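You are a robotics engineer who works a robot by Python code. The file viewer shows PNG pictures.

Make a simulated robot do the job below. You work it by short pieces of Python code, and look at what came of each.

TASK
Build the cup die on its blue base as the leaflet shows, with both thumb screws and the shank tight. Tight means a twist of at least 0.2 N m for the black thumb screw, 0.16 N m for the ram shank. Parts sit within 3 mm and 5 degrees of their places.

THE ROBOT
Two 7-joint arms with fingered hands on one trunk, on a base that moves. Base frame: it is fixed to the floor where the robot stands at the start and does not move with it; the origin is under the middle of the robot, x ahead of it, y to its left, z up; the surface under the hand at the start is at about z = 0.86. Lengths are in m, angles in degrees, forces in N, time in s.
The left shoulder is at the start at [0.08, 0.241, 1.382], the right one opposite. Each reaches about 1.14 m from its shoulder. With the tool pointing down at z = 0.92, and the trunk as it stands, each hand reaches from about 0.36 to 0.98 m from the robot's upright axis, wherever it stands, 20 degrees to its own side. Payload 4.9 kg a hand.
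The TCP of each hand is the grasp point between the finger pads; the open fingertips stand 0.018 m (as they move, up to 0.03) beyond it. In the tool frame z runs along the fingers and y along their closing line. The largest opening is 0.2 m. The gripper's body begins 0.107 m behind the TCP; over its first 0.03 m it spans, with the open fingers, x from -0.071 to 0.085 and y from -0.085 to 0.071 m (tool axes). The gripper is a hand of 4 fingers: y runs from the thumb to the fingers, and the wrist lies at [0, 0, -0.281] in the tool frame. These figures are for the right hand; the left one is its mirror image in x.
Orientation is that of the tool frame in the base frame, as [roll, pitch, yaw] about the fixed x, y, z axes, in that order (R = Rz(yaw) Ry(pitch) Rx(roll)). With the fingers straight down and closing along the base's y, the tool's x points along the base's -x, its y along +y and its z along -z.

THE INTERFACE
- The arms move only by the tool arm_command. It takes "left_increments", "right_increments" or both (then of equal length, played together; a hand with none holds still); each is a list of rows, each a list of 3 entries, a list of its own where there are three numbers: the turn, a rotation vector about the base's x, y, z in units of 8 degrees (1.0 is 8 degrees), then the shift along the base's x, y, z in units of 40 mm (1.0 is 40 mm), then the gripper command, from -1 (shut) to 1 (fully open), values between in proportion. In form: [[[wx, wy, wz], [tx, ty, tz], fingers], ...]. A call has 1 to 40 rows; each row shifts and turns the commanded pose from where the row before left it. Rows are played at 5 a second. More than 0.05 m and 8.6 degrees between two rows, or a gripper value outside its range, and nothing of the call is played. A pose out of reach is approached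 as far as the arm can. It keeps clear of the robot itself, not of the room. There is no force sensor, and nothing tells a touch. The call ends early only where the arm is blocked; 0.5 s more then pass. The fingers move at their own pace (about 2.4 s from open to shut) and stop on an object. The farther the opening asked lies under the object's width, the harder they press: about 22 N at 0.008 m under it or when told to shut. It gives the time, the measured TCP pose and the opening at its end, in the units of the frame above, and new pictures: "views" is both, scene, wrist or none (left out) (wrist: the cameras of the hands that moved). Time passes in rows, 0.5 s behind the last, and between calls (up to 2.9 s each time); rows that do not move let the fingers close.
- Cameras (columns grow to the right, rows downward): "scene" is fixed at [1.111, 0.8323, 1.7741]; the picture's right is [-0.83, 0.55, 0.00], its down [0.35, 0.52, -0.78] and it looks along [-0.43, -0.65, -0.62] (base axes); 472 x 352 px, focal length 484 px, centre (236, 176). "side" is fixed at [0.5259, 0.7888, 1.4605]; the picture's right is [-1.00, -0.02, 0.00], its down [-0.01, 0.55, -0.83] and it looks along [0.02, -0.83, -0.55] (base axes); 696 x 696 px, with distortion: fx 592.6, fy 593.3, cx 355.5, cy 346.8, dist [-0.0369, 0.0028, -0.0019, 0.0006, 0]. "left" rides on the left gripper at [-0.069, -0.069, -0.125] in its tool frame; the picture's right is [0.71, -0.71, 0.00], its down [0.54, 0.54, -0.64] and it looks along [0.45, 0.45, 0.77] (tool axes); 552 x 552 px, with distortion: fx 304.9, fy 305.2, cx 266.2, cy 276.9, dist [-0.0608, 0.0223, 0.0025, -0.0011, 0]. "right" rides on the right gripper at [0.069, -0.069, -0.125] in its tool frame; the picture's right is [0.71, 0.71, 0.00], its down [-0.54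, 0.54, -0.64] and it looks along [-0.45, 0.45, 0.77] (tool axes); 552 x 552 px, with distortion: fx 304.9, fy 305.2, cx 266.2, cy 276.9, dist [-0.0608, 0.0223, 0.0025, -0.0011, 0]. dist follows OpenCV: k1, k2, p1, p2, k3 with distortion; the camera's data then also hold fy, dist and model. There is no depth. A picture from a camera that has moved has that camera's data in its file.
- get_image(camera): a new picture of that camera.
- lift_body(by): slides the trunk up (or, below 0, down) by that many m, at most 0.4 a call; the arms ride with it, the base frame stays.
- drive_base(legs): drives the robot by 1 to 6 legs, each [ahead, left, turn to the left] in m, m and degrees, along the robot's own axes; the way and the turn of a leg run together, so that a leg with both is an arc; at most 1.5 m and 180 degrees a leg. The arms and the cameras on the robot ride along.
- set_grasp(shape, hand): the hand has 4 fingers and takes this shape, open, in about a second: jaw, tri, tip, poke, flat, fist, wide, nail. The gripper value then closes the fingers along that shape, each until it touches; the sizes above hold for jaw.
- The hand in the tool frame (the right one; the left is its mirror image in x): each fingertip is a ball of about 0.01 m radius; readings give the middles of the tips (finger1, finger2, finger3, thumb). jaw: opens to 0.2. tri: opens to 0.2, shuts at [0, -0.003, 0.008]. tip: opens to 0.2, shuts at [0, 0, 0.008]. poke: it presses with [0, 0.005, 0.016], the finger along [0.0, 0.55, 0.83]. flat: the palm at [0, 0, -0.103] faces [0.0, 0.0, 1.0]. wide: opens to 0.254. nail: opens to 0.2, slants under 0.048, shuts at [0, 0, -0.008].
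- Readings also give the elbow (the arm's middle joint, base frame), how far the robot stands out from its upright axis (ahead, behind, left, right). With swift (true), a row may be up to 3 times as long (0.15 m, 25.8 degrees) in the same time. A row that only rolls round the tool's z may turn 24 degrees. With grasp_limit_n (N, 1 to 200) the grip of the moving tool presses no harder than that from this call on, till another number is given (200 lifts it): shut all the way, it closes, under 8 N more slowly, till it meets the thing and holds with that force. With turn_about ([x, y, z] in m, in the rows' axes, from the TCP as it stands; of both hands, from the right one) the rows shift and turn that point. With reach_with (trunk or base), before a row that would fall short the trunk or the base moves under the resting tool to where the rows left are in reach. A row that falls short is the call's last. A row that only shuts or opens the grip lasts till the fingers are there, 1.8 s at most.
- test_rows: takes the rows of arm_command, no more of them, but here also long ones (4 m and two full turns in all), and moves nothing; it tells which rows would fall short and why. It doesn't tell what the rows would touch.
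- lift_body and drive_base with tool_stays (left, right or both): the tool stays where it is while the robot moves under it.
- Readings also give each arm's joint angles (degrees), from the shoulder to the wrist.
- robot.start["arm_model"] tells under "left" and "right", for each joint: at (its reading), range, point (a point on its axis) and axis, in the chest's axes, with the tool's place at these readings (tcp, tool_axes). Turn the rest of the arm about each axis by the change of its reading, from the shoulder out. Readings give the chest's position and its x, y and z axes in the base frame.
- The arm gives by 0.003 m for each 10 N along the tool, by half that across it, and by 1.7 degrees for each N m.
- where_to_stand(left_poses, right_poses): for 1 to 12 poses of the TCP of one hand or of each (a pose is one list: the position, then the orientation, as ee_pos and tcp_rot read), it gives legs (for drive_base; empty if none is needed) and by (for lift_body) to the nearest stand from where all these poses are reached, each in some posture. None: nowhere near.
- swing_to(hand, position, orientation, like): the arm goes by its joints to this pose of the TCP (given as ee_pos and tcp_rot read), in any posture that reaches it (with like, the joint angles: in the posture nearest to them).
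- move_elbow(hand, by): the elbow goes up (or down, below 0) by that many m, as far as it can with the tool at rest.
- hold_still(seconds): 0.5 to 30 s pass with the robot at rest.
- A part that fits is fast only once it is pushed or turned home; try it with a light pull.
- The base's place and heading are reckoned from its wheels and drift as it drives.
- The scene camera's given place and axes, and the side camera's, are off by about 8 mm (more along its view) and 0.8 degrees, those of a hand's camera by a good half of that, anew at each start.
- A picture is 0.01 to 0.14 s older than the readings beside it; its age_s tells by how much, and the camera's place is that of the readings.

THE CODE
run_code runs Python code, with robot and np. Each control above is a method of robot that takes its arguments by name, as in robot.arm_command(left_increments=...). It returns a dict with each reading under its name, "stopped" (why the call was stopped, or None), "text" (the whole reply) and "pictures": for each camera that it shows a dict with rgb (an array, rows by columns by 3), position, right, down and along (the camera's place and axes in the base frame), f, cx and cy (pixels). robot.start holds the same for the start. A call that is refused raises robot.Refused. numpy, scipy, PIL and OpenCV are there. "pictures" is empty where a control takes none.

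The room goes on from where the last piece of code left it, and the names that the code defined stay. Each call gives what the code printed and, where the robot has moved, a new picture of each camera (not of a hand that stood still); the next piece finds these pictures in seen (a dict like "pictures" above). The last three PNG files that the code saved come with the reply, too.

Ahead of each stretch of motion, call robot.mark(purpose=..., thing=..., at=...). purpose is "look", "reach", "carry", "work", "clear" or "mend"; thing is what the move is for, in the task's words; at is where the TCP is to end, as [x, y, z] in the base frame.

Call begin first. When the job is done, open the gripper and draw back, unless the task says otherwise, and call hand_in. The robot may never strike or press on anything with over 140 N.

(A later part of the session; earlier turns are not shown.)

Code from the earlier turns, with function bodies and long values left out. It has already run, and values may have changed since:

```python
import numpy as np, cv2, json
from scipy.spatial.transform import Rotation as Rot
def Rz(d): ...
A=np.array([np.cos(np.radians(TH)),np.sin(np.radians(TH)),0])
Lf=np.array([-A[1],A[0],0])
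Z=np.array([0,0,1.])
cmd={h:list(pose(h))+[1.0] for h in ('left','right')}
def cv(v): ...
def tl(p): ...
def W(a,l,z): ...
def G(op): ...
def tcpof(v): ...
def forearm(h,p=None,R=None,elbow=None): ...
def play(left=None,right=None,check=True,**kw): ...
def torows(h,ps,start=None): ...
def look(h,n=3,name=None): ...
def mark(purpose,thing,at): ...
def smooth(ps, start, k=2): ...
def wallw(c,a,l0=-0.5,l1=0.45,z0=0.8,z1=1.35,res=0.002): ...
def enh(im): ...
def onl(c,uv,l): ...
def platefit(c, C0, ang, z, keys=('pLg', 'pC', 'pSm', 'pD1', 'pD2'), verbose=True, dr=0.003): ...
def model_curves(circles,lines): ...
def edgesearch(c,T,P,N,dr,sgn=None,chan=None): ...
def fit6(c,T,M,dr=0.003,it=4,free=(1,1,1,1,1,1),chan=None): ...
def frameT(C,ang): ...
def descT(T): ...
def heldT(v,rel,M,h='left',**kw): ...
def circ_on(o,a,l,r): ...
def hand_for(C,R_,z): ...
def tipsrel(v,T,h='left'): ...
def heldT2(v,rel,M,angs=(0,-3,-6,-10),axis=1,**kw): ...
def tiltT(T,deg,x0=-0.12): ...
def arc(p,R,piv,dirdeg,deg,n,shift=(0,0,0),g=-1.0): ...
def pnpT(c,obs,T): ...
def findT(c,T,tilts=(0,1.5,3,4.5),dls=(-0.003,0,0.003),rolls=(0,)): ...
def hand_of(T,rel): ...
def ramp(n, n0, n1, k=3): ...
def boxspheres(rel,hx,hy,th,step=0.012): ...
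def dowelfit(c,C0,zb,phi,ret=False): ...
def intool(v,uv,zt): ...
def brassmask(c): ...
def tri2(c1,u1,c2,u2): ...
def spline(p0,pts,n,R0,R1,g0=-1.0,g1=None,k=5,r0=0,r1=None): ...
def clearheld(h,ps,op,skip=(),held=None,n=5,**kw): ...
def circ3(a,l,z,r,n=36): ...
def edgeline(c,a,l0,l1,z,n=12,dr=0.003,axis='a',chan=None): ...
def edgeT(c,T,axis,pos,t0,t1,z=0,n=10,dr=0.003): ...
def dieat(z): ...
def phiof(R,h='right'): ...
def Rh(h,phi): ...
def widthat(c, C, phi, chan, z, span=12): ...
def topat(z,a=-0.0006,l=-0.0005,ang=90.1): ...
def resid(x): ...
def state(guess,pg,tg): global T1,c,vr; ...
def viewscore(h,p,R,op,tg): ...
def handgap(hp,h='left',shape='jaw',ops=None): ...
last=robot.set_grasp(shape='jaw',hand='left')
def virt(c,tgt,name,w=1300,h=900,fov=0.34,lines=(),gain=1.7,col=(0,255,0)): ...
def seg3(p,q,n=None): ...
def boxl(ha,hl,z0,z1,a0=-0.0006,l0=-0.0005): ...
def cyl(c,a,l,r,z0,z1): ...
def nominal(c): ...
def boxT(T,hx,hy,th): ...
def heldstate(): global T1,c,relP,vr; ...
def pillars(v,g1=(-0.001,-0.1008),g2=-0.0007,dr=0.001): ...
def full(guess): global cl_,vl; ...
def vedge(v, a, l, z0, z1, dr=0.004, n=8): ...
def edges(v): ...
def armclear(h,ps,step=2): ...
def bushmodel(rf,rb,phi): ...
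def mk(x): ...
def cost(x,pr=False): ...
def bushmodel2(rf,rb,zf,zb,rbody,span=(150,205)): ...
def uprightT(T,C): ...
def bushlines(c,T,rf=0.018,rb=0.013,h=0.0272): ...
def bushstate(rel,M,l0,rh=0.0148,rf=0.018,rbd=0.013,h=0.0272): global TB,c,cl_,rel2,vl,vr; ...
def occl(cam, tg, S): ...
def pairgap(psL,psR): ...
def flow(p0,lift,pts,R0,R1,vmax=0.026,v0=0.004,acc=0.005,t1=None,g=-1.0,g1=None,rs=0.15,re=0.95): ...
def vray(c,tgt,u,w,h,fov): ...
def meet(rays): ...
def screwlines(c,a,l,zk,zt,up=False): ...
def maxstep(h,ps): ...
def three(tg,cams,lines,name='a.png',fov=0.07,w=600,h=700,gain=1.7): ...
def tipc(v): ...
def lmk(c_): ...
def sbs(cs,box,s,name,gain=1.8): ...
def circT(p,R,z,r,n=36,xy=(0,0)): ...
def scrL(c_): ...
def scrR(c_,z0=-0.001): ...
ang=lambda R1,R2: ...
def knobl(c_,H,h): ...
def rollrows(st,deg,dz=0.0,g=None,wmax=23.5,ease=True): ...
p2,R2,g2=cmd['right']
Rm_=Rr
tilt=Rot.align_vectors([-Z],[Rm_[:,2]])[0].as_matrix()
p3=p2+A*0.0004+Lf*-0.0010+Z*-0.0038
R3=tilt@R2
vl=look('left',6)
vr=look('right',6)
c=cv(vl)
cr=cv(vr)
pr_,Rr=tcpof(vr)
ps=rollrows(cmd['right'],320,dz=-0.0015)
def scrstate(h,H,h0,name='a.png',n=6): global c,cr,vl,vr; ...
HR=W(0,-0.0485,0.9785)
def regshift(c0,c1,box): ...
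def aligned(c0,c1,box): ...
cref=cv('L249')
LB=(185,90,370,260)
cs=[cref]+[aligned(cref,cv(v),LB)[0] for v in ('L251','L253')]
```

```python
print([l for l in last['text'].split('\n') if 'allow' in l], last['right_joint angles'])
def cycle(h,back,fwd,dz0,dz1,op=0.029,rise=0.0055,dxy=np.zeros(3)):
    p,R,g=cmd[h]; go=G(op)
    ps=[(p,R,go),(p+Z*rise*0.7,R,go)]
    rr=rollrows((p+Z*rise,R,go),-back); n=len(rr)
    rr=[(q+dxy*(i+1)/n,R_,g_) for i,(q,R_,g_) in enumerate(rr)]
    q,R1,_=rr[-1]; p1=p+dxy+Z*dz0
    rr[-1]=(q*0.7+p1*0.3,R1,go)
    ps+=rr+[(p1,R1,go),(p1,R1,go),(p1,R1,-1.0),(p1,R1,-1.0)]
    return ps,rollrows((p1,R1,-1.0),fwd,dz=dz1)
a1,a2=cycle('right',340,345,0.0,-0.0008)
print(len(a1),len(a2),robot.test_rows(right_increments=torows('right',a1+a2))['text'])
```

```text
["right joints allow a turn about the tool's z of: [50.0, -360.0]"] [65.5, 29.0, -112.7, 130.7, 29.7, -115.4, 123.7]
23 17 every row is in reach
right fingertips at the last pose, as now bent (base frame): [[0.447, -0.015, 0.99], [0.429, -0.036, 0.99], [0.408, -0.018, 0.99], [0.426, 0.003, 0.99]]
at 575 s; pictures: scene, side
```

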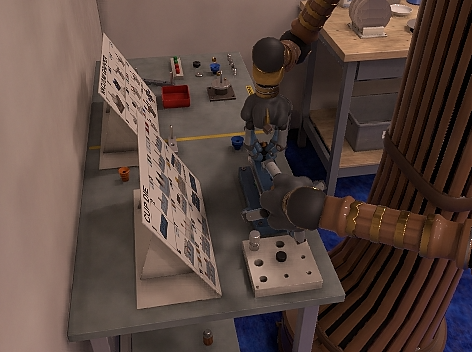

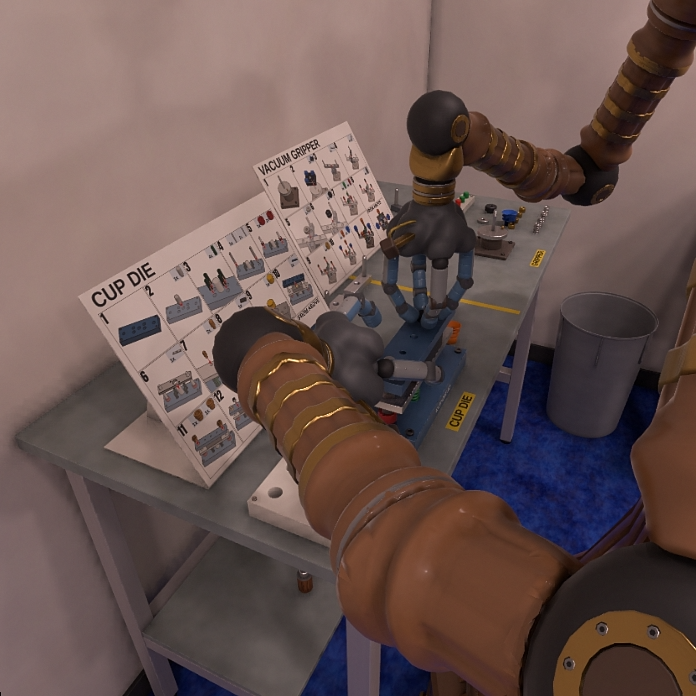

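```python
print(forearm('right'),tl(np.array(last['right_elbow'])))
a1,a2=cycle('right',348,350,0.0,-0.0008)
print(robot.test_rows(right_increments=torows('right',a1+a2))['text'][:60])
try:
    play(right=a1,quiet=True)
except robot.Refused as e:
    print('refused',e)
scrstate('right',HR,0.0039); print(last['right_joint angles'],[l for l in last['text'].split('\n') if 'allow' in l])
```

```text
[(198.0, 'pR'), (203.0, 'B1s'), (205.2, 'topp')] [-0.1734 -0.398   1.1373]
every row is in reach
right fingertips at the last pose, as 
L255 err mm [-0.1 -1.  -1.5] rot [ 0.1   0.38 -0.11]
R256 err mm [1.6 0.6 0.3] rot [-0.03  0.41  0.25]
tcp [-0.     -0.0484  0.9992] phi -113.7 q7 -160.5 [[0.0204, 0.0003, 0.0076], [0.0018, 0.0194, 0.0076], [-0.02, -0.0005, 0.0088], [-0.0001, -0.0212, 0.0072]] 0.0239
[10.4, 102.9, -144.2, 130.8, 58.8, -41.9, -160.5] ["right joints allow a turn about the tool's z of: [360.0, -10.0]"]
at 581 s; pictures: scene, right, side, a.png
```

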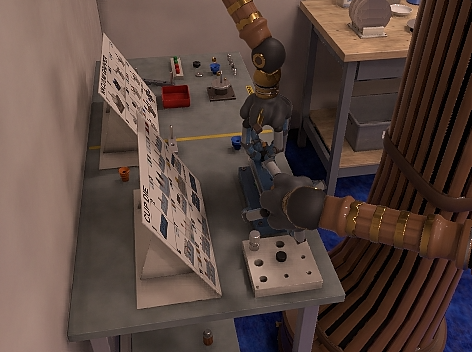

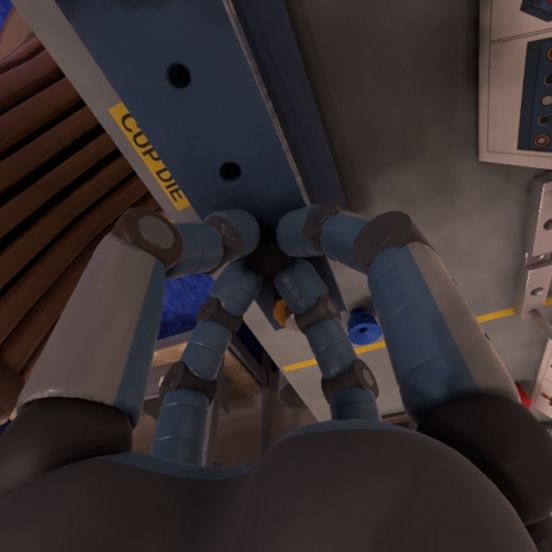

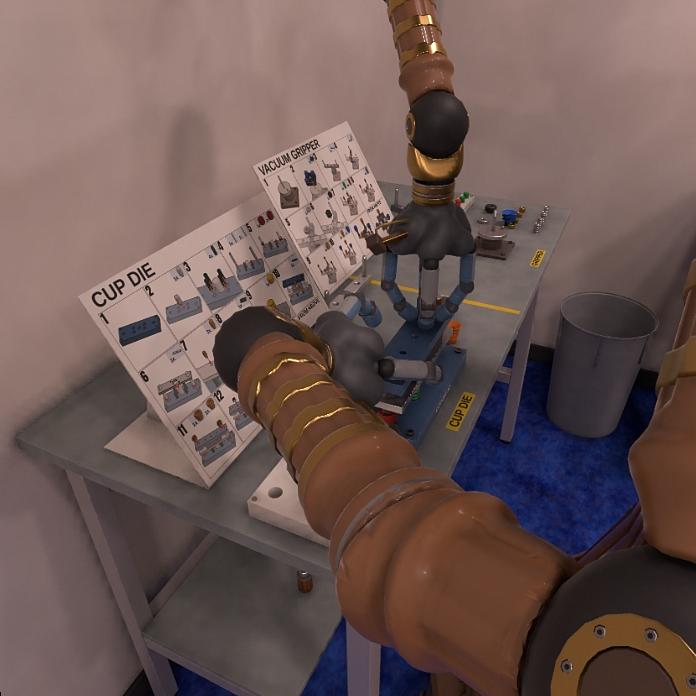

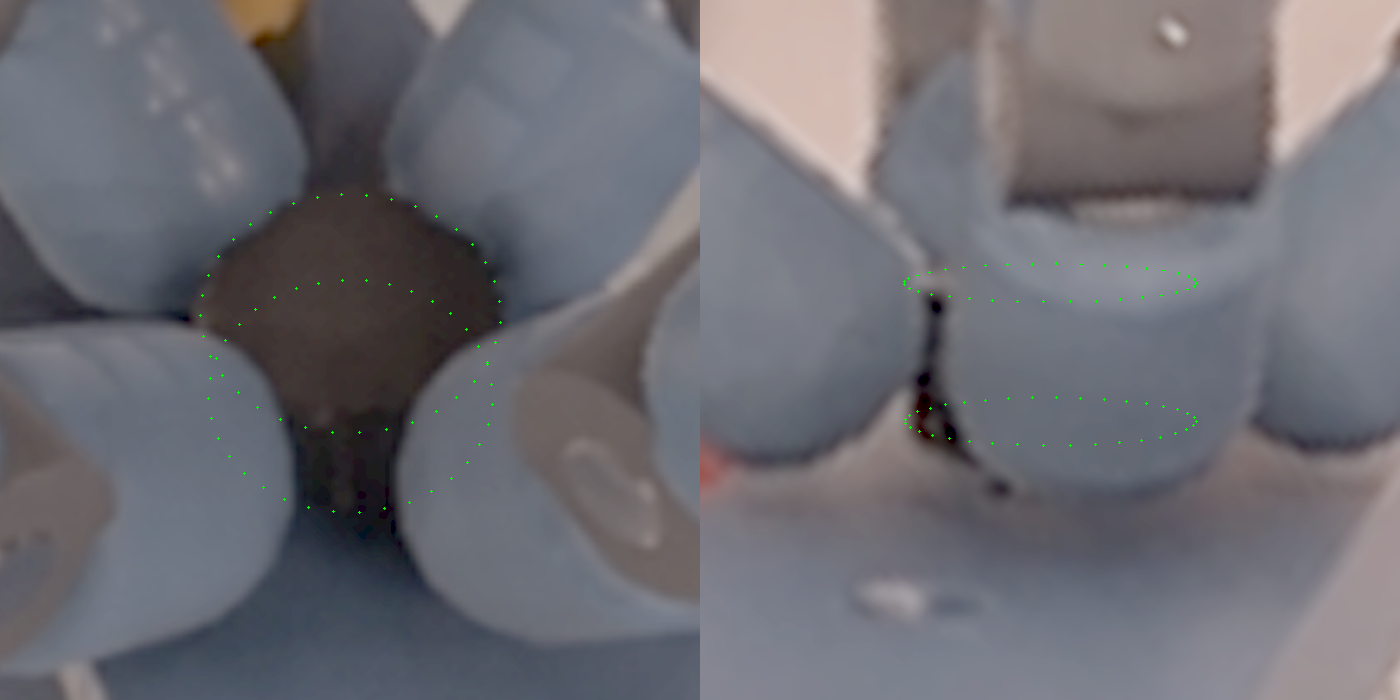

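```python
a2=rollrows(cmd['right'],345,dz=-0.0007)
play(right=a2,quiet=True)
scrstate('right',HR,0.0027); print(last['right_joint angles'],[l for l in last['text'].split('\n') if 'allow' in l])
cs=[cref]+[aligned(cref,cv(v),LB)[0] for v in ('L253',vl)]
three(HR+Z*0.008,cs,lambda c_:knobl(c_,HR,0.0046),name='b.png',fov=0.04,w=600,h=600,gain=2.2)
```

```text
L257 err mm [-0.3 -0.9 -1.5] rot [ 0.1   0.38 -0.1 ]
R258 err mm [1.5 0.9 0.6] rot [-0.12  0.33  0.06]
tcp [-0.0002 -0.0482  0.9988] phi -98.9 q7 125.9 [[0.0188, 0.0008, 0.0068], [0.0012, 0.0179, 0.0071], [-0.0176, 0.0009, 0.0071], [-0.0005, -0.0189, 0.0071]] 0.0227
[61.6, 34.1, -112.5, 130.4, 33.9, -112.1, 125.9] ["right joints allow a turn about the tool's z of: [50.0, -360.0]"]
at 585 s; pictures: scene, right, side, a.png, b.png
```

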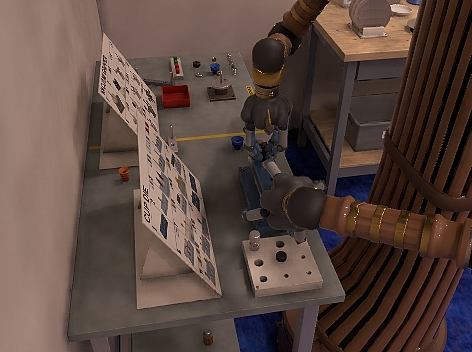

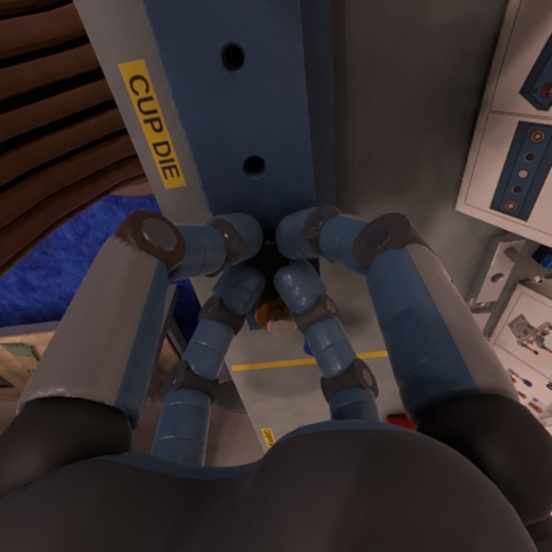

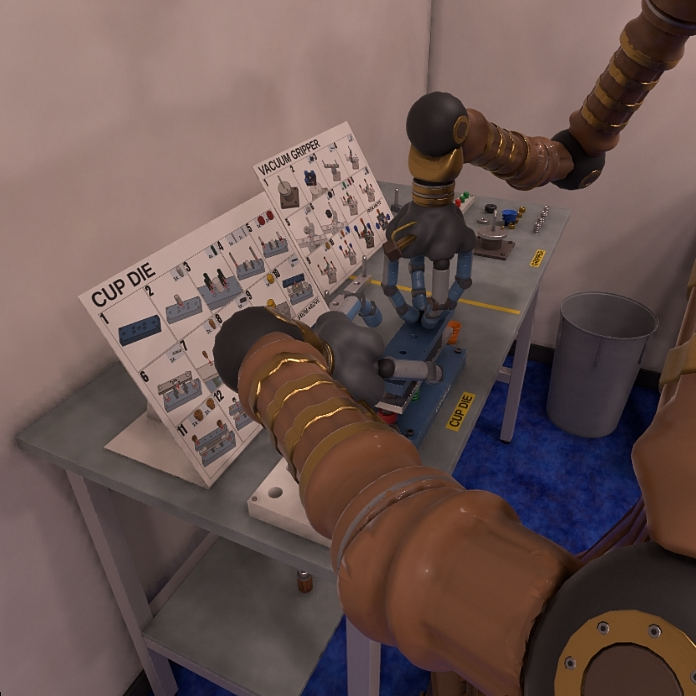

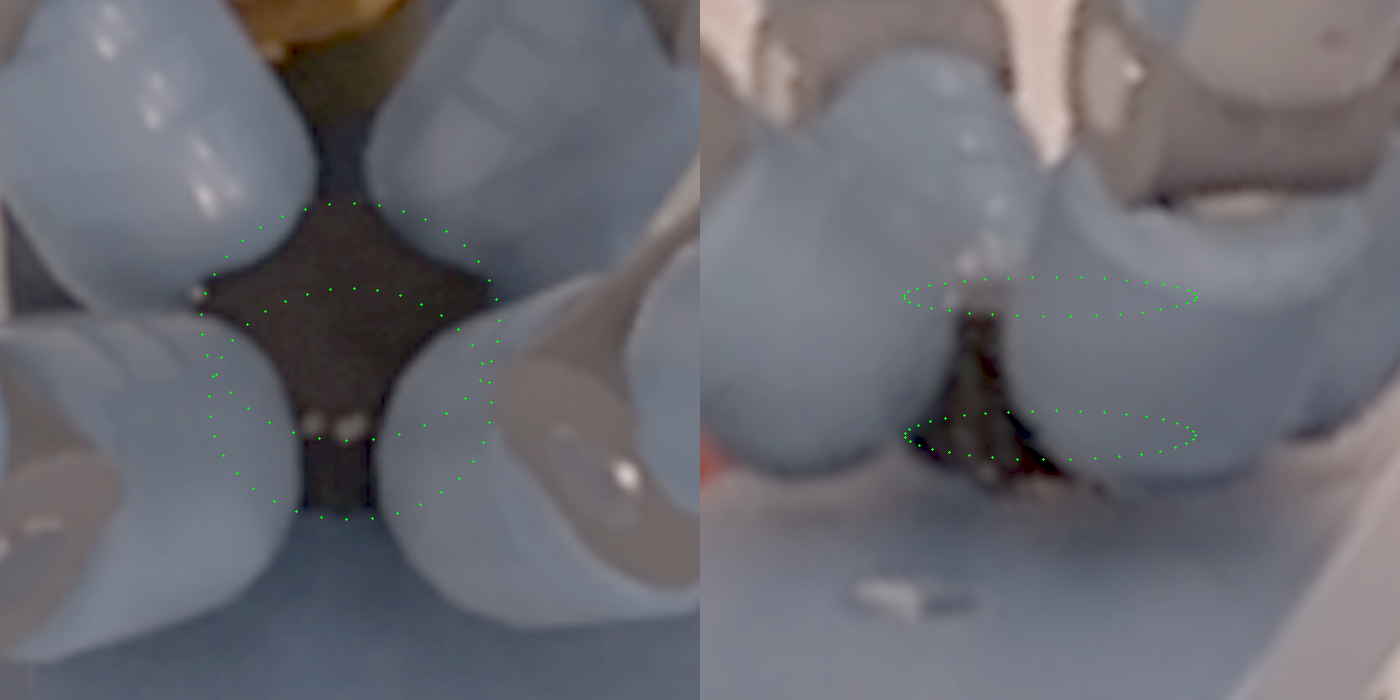

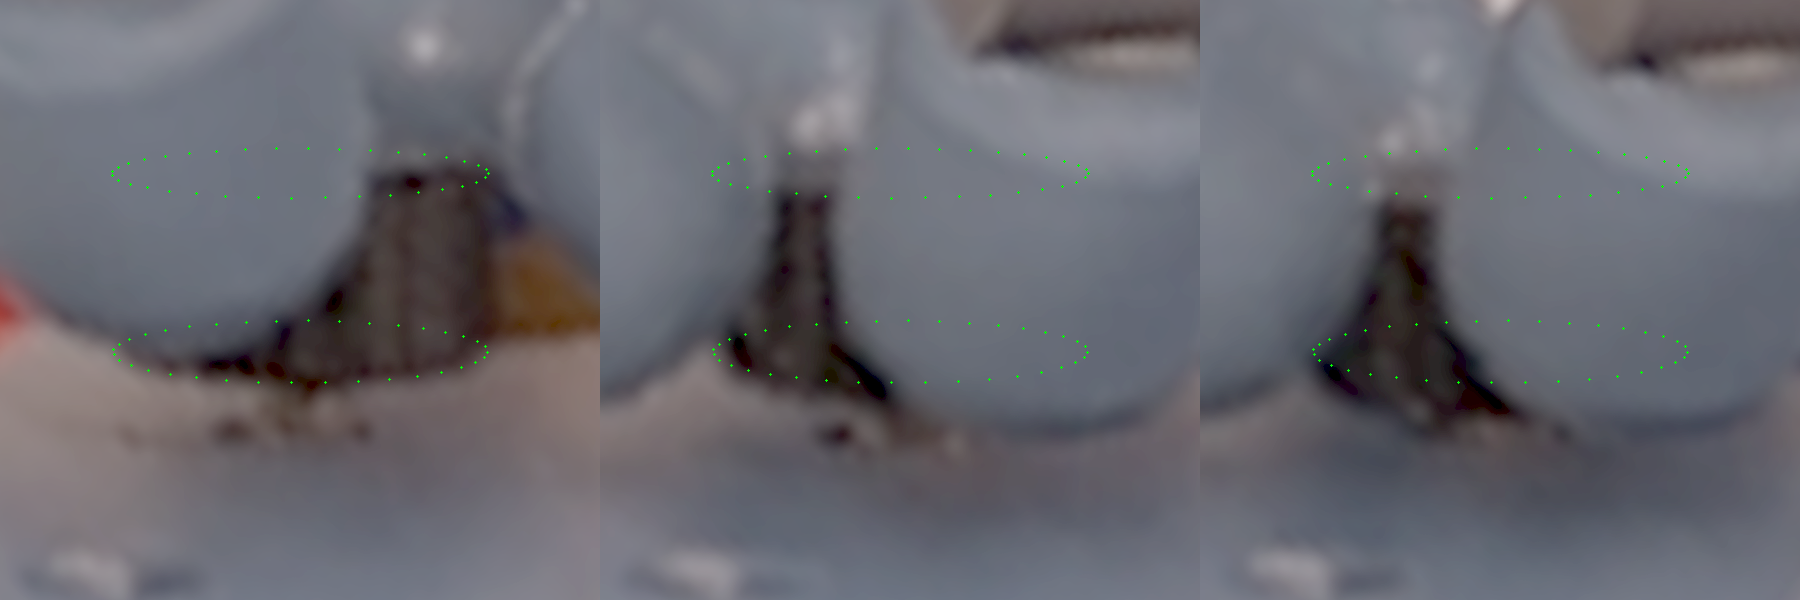

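```python
def cycle(h,back,fwd,dz0,dz1,op=0.029,rise=0.0055,dxy=np.zeros(3),gc=-1.0):
    p,R,g=cmd[h]; go=G(op)
    ps=[(p,R,go),(p+Z*rise*0.7,R,go)]
    rr=rollrows((p+Z*rise,R,go),-back); n=len(rr)
    rr=[(q+dxy*(i+1)/n,R_,g_) for i,(q,R_,g_) in enumerate(rr)]
    q,R1,_=rr[-1]; p1=p+dxy+Z*dz0
    rr[-1]=(q*0.7+p1*0.3,R1,go)
    ps+=rr+[(p1,R1,go),(p1,R1,go),(p1,R1,gc),(p1,R1,gc)]
    return ps,rollrows((p1,R1,gc),fwd,dz=dz1)
a1,a2=cycle('right',345,345,0.0,-0.0003,gc=G(0.014))
play(right=a1,quiet=True)
scrstate('right',HR,0.0027,name='c.png')
play(right=a2,quiet=True)
scrstate('right',HR,0.0015); print(last['right_joint angles'])
cs=[cref]+[aligned(cref,cv(v),LB)[0] for v in ('L257',vl)]
three(HR+Z*0.008,cs,lambda c_:knobl(c_,HR,0.0046),name='b.png',fov=0.04,w=600,h=600,gain=2.2)
```

```text
L259 err mm [-0.1 -1.  -1.5] rot [ 0.1   0.38 -0.1 ]
R260 err mm [1.8 0.1 0.6] rot [0.12 0.08 0.19]
tcp [ 0.0001 -0.0489  0.9988] phi -113.8 q7 -157.0 [[0.0207, -0.0009, 0.0074], [0.0001, 0.0204, 0.0083], [-0.0199, 0.0, 0.0075], [0.0002, -0.0202, 0.0071]] 0.0227
L261 err mm [-0.1 -0.9 -1.5] rot [ 0.09  0.38 -0.11]
R262 err mm [1.6 0.4 1.7] rot [0.04 0.36 0.06]
tcp [-0.     -0.0486  0.9996] phi -98.9 q7 127.9 [[0.0207, -0.0009, 0.0074], [0.0001, 0.0204, 0.0083], [-0.0197, -0.0016, 0.0077], [0.0002, -0.0202, 0.0071]] 0.0217
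[60.4, 35.9, -112.6, 130.4, 35.5, -110.7, 127.9]
at 595 s; pictures: scene, side, c.png, a.png, b.png
```

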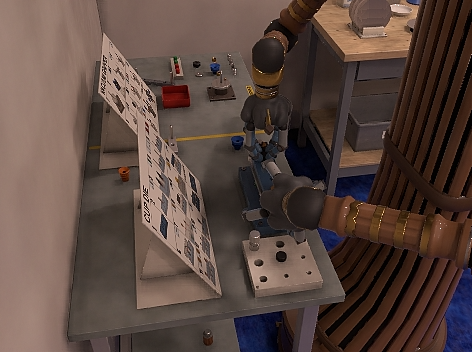

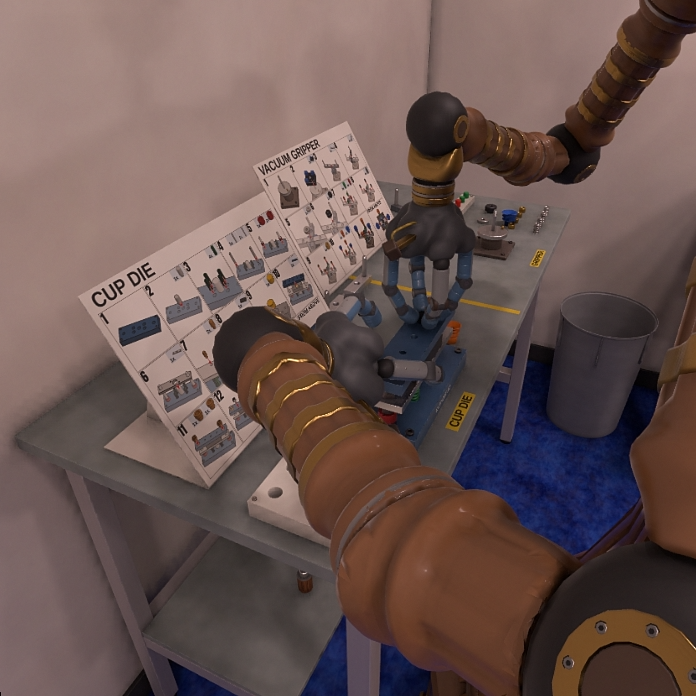

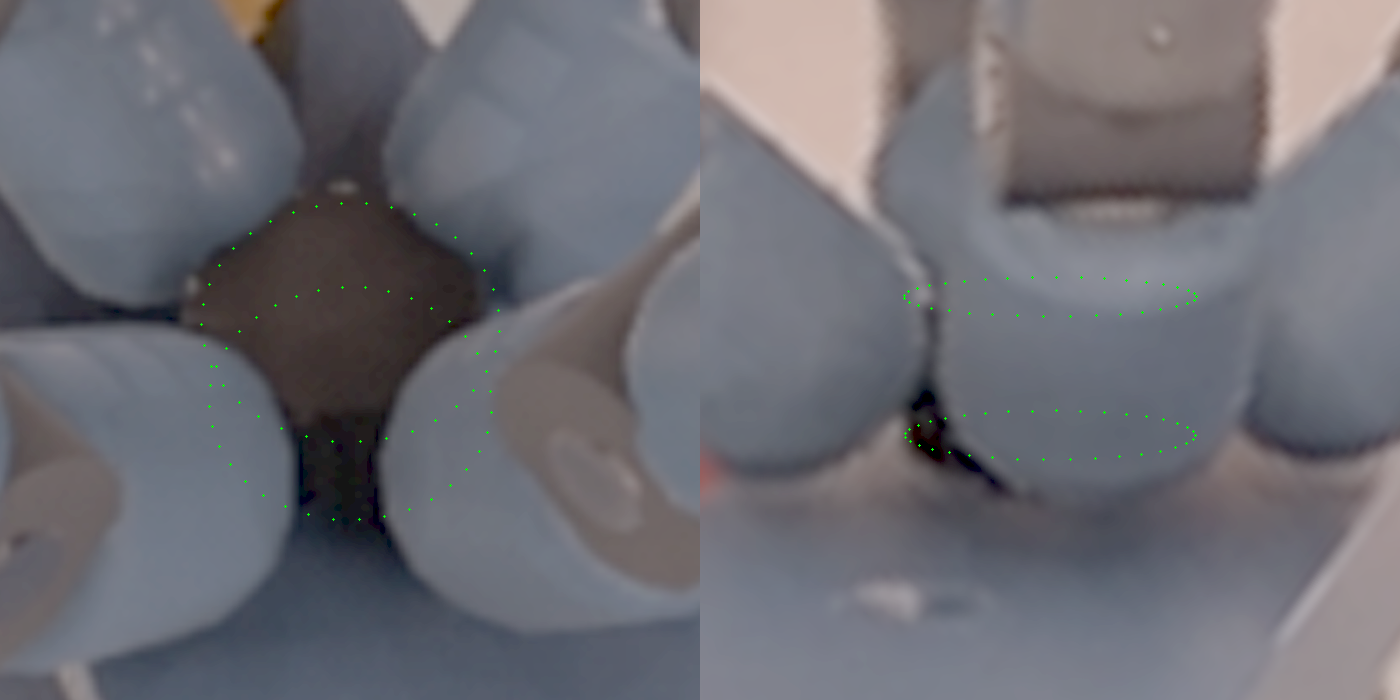

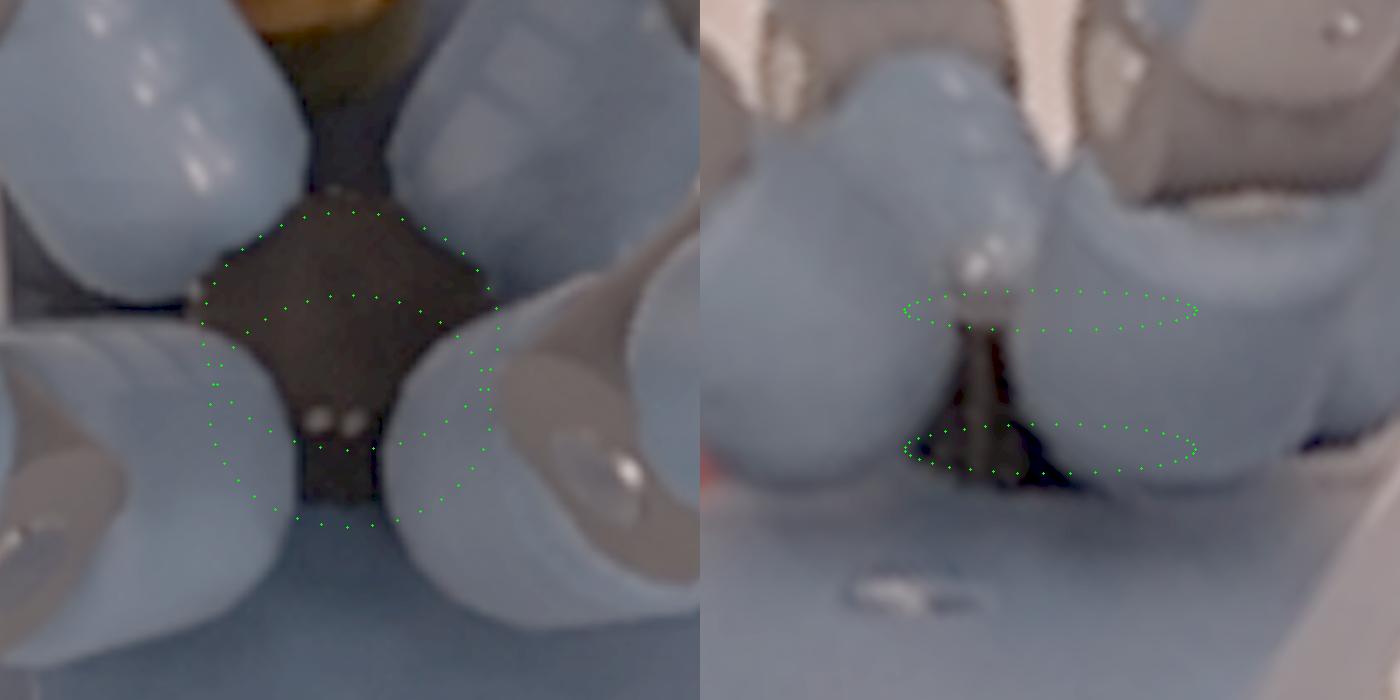

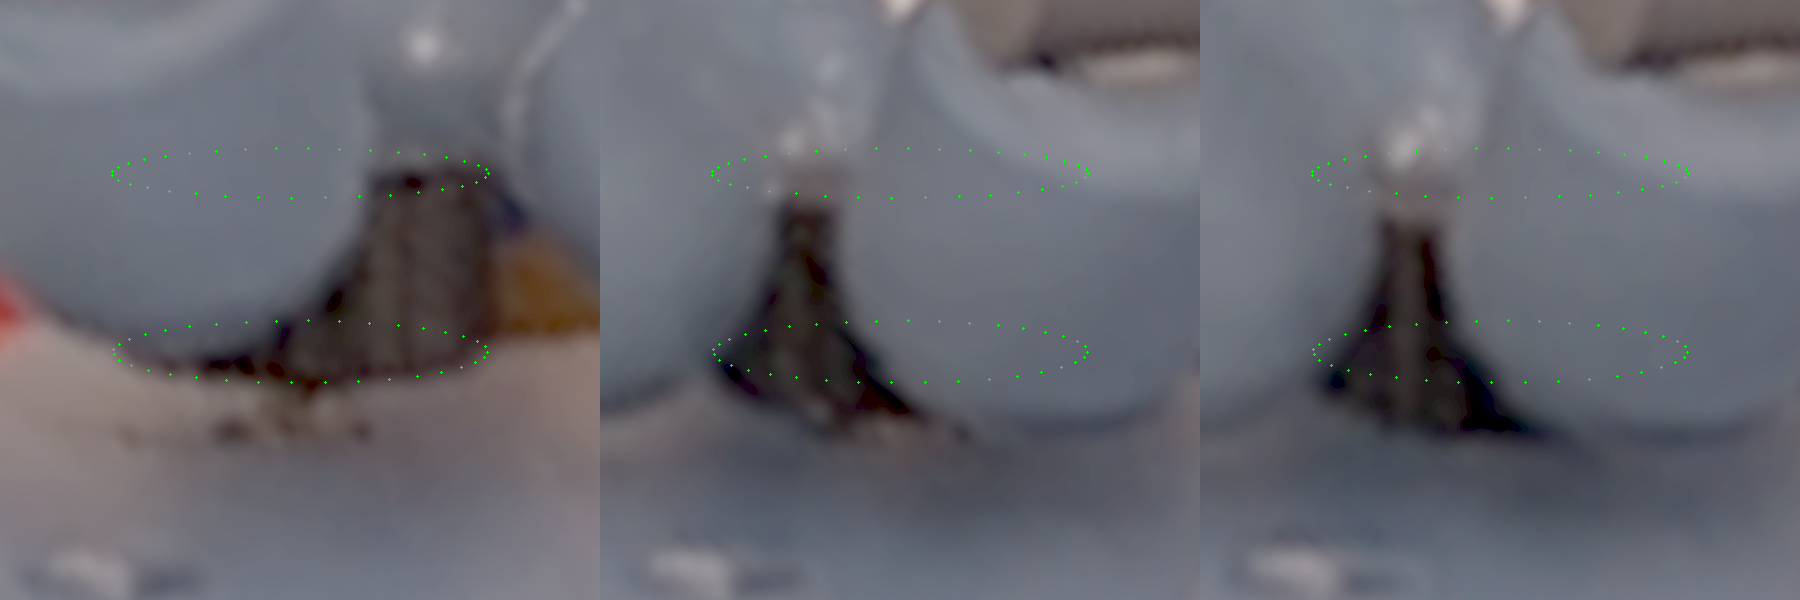

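```python
a1,a2=cycle('right',345,345,0.0,-0.0003,gc=G(0.014))
play(right=a1+a2,quiet=True)
scrstate('right',HR,0.0005); print(last['right_joint angles'])
cs=[cref]+[aligned(cref,cv(v),LB)[0] for v in ('L261',vl)]
three(HR+Z*0.008,cs,lambda c_:knobl(c_,HR,0.0046),name='b.png',fov=0.04,w=600,h=600,gain=2.2)
```

```text
L263 err mm [-0.2 -1.  -1.5] rot [ 0.1   0.37 -0.11]
R264 err mm [1.6 0.7 1.3] rot [-0.03  0.36  0.08]
tcp [-0.0001 -0.0484  0.9989] phi -98.9 q7 127.8 [[0.0185, 0.0001, 0.0083], [0.0001, 0.0204, 0.0083], [-0.0201, -0.0009, 0.0065], [-0.0003, -0.0194, 0.0078]] 0.0201
[60.2, 35.9, -112.5, 130.4, 35.4, -110.8, 127.8]
at 605 s; pictures: scene, side, a.png, b.png
```

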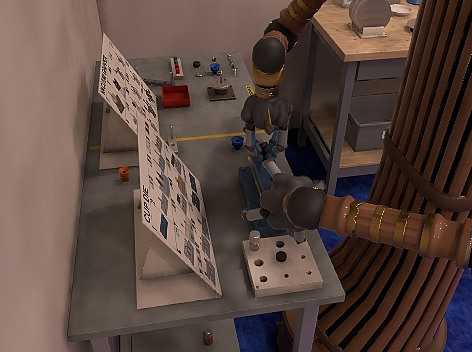

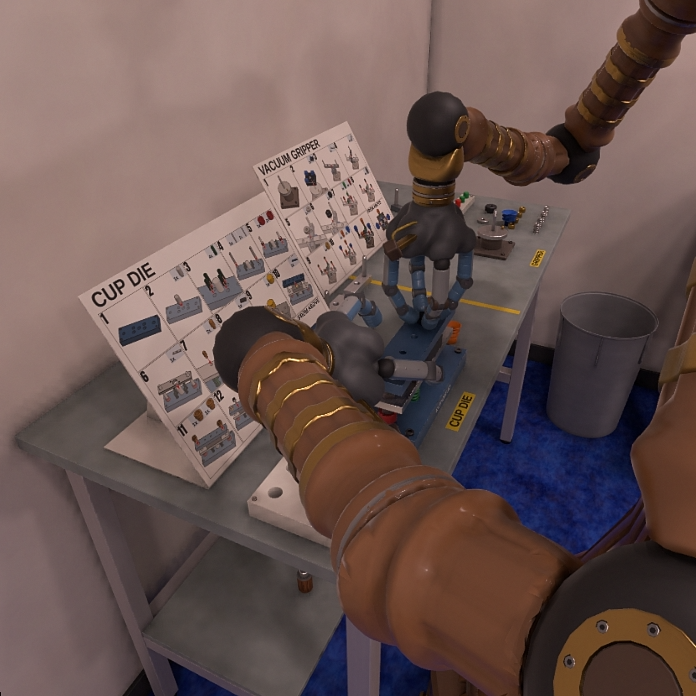

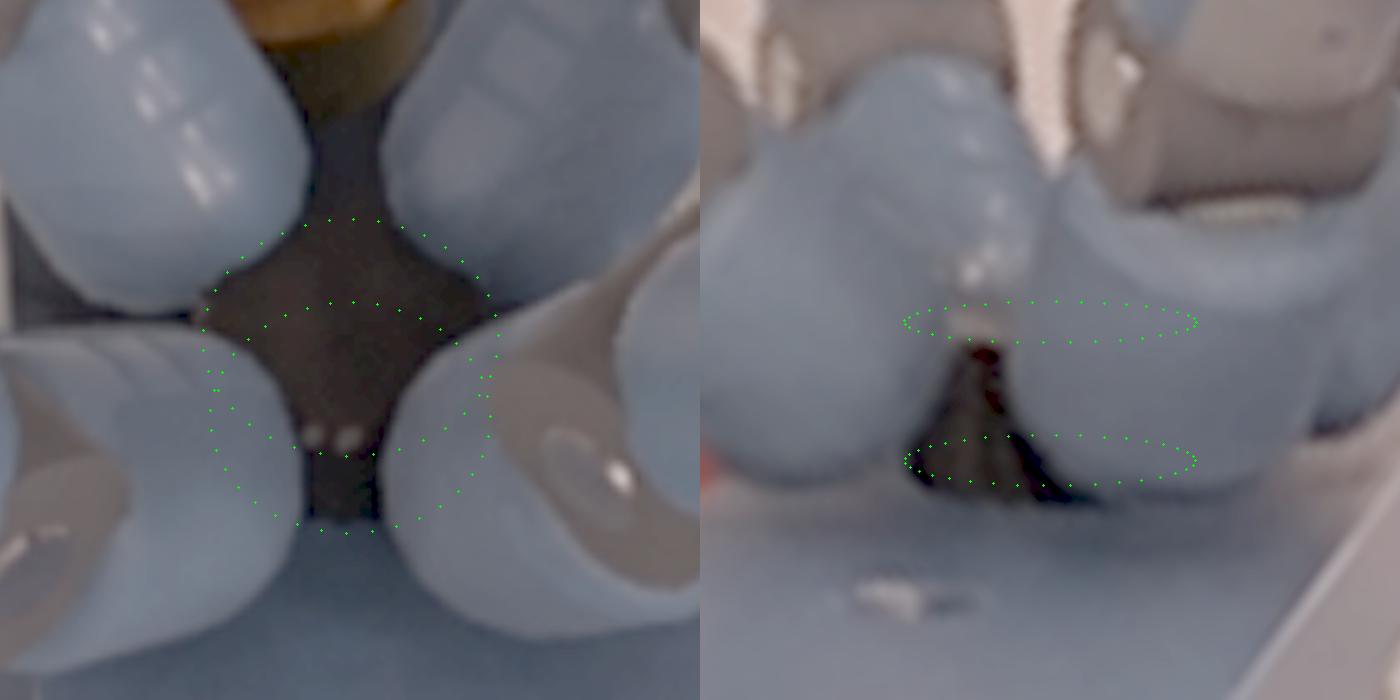

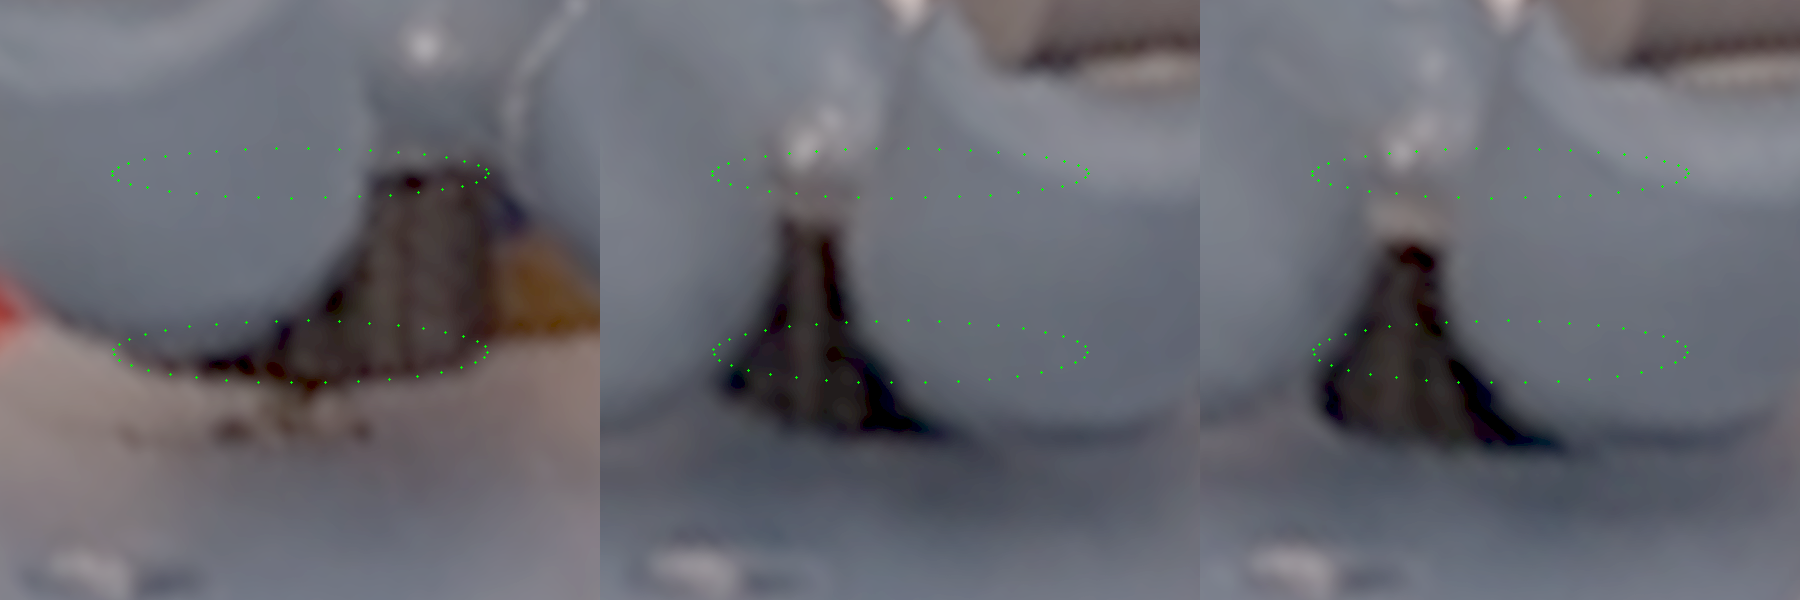

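```python
vfree=vr
a1,a2=cycle('right',180,180,-0.0002,-0.0001,gc=G(0.014))
play(right=a1+a2,quiet=True)
scrstate('right',HR,0.0); print(last['right_joint angles'])
cs=[cref]+[aligned(cref,cv(v),LB)[0] for v in ('L263',vl)]
three(HR+Z*0.008,cs,lambda c_:knobl(c_,HR,0.0046),name='b.png',fov=0.04,w=600,h=600,gain=2.2)
```

```text
L265 err mm [-0.1 -1.6 -1.5] rot [ 0.09  0.31 -0.08]
R266 err mm [0.2 0.5 4.9] rot [0.15 0.19 0.24]
tcp [-0.0014 -0.0486  1.0022] phi -98.8 q7 137.5 [[0.0174, -0.0033, 0.006], [0.0061, 0.0163, 0.0056], [-0.0153, 0.0032, 0.0042], [-0.0002, -0.0132, 0.0058]] 0.02
[53.5, 46.3, -113.1, 131.0, 43.3, -103.7, 137.5]
at 611 s; pictures: scene, right, side, a.png, b.png
```

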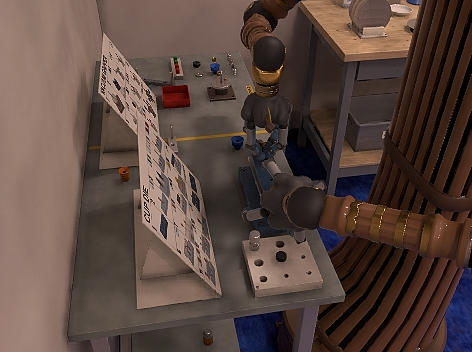

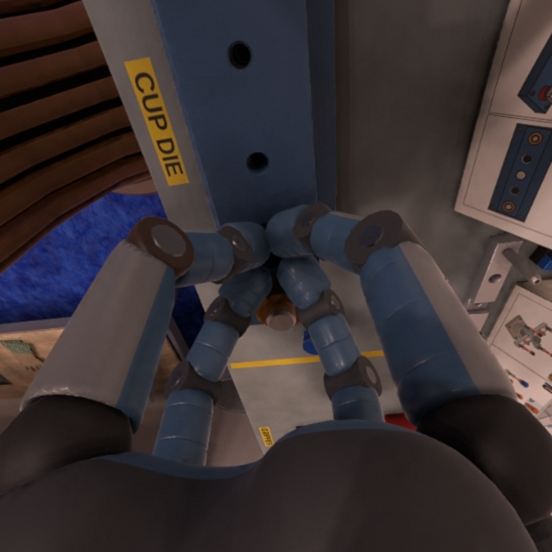

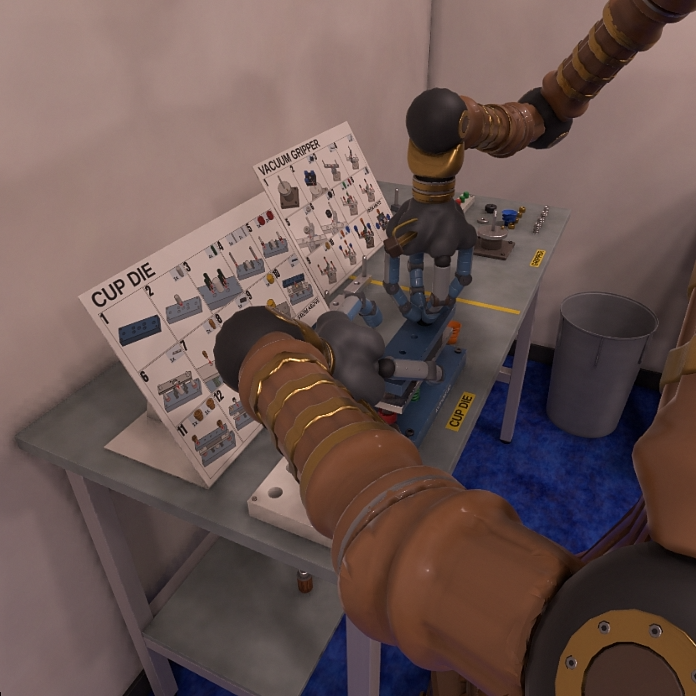

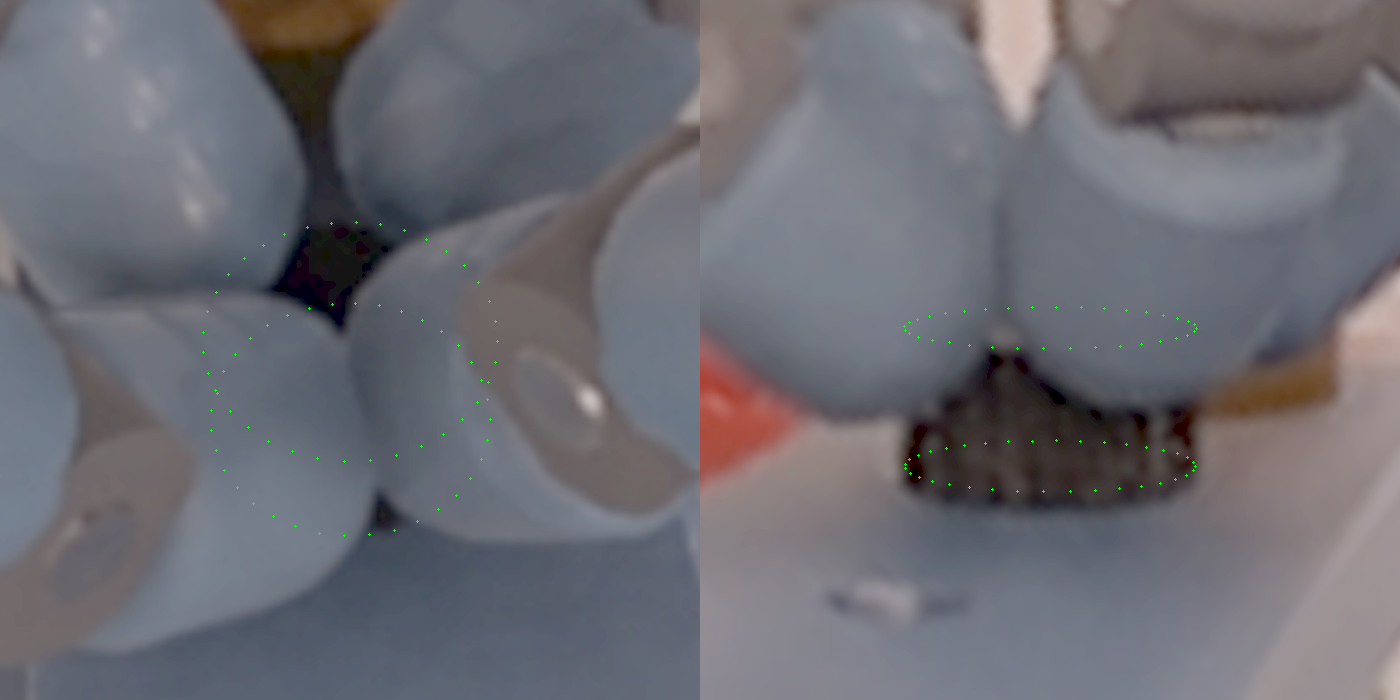

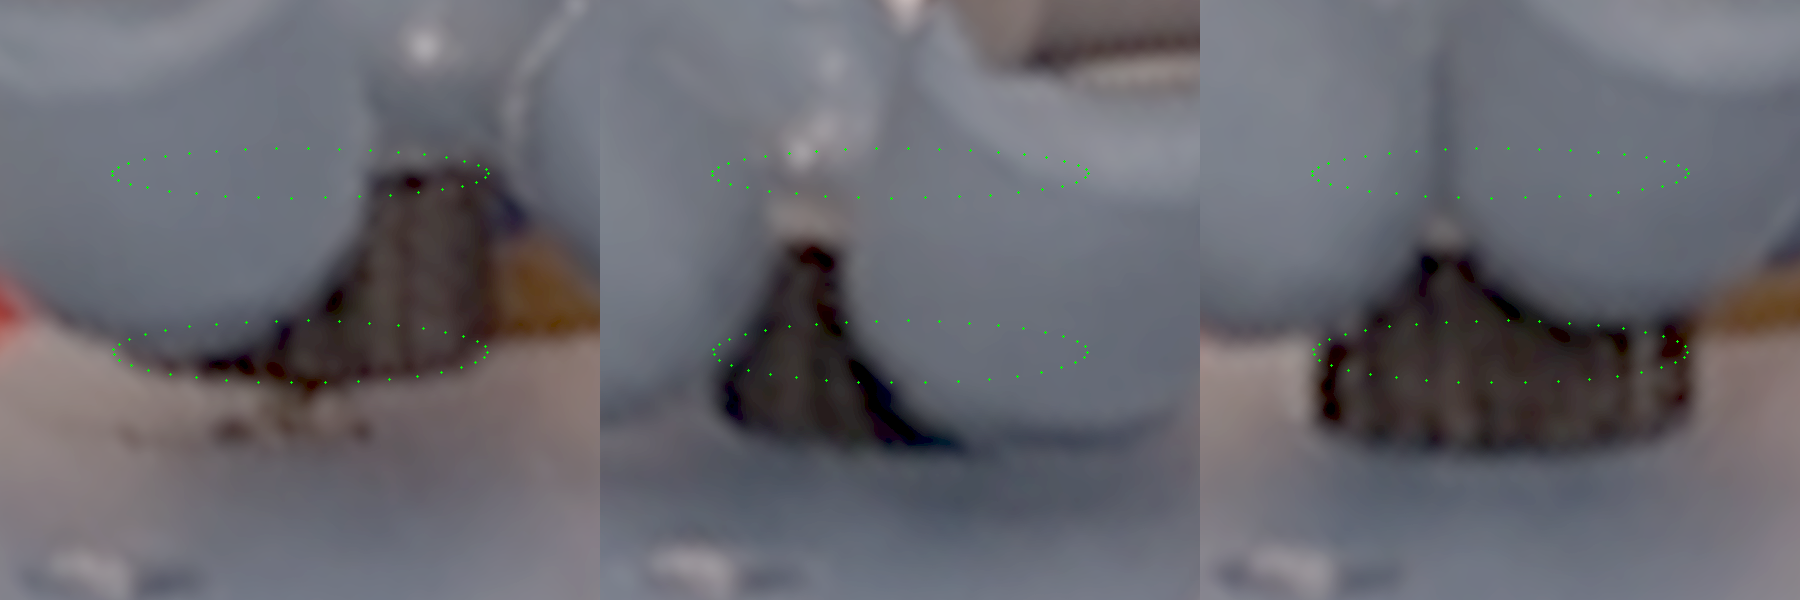

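```python
def twist(h,v):
    T=np.array(last[h+'_fingertips']); nom=np.array([[1,0],[0,1],[-1,0],[0,-1]],float)*([1,1] if h=='right' else [-1,1])
    tan=nom[:,0]*T[:,1]-nom[:,1]*T[:,0]; rad=(nom*T[:,:2]).sum(1)
    p,R=tcpof(v); lag=np.degrees(Rot.from_matrix(R@cmd[h][1].T).as_rotvec())[2]
    print('phi %.1f lag %.2f  tang %s mean %.1f  rad %s  z %s  dz %.1f'%(phiof(R,h),lag,np.round(tan*1000,1),tan.mean()*1000,np.round(rad*1000,1),np.round(T[:,2]*1000,1),(p[2]-cmd[h][0][2])*1000))
twist('right',vr)
p,R,g=cmd['right']; print(tl(p))
go=G(0.03)
ps=[(p+Z*0.003,R,g),(p+Z*0.003,R,go)]+rollrows((p+Z*0.003,R,go),-32)
R1=ps[-1][1]; p1=p+Z*-0.0012
ps+=[(p1,R1,go)]*2
play(right=ps,quiet=True)
scrstate('right',HR,0.0); twist('right',vr)
```

```text
phi -98.8 lag 0.24  tang [-3.3 -6.1 -3.2 -0.2] mean -3.2  rad [17.4 16.3 15.3 13.2]  z [6.  5.6 4.2 5.8]  dz 4.9
[-0.0016 -0.0491  0.9973]
L267 err mm [ 0.  -1.4 -1.6] rot [ 0.11  0.37 -0.07]
R268 err mm [ 0.5 -1.1  2.1] rot [0.   0.16 0.44]
tcp [-0.0011 -0.0502  0.9982] phi -66.6 q7 112.4 [[0.0247, -0.0008, 0.008], [0.0004, 0.0247, 0.0077], [-0.0249, 0.0006, 0.0083], [-0.0001, -0.0244, 0.0086]] 0.0298
phi -66.6 lag 0.44  tang [-0.8 -0.4 -0.6 -0.1] mean -0.5  rad [24.7 24.7 24.9 24.4]  z [8.  7.7 8.3 8.6]  dz 2.1
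at 613 s; pictures: scene, right, side, a.png
```

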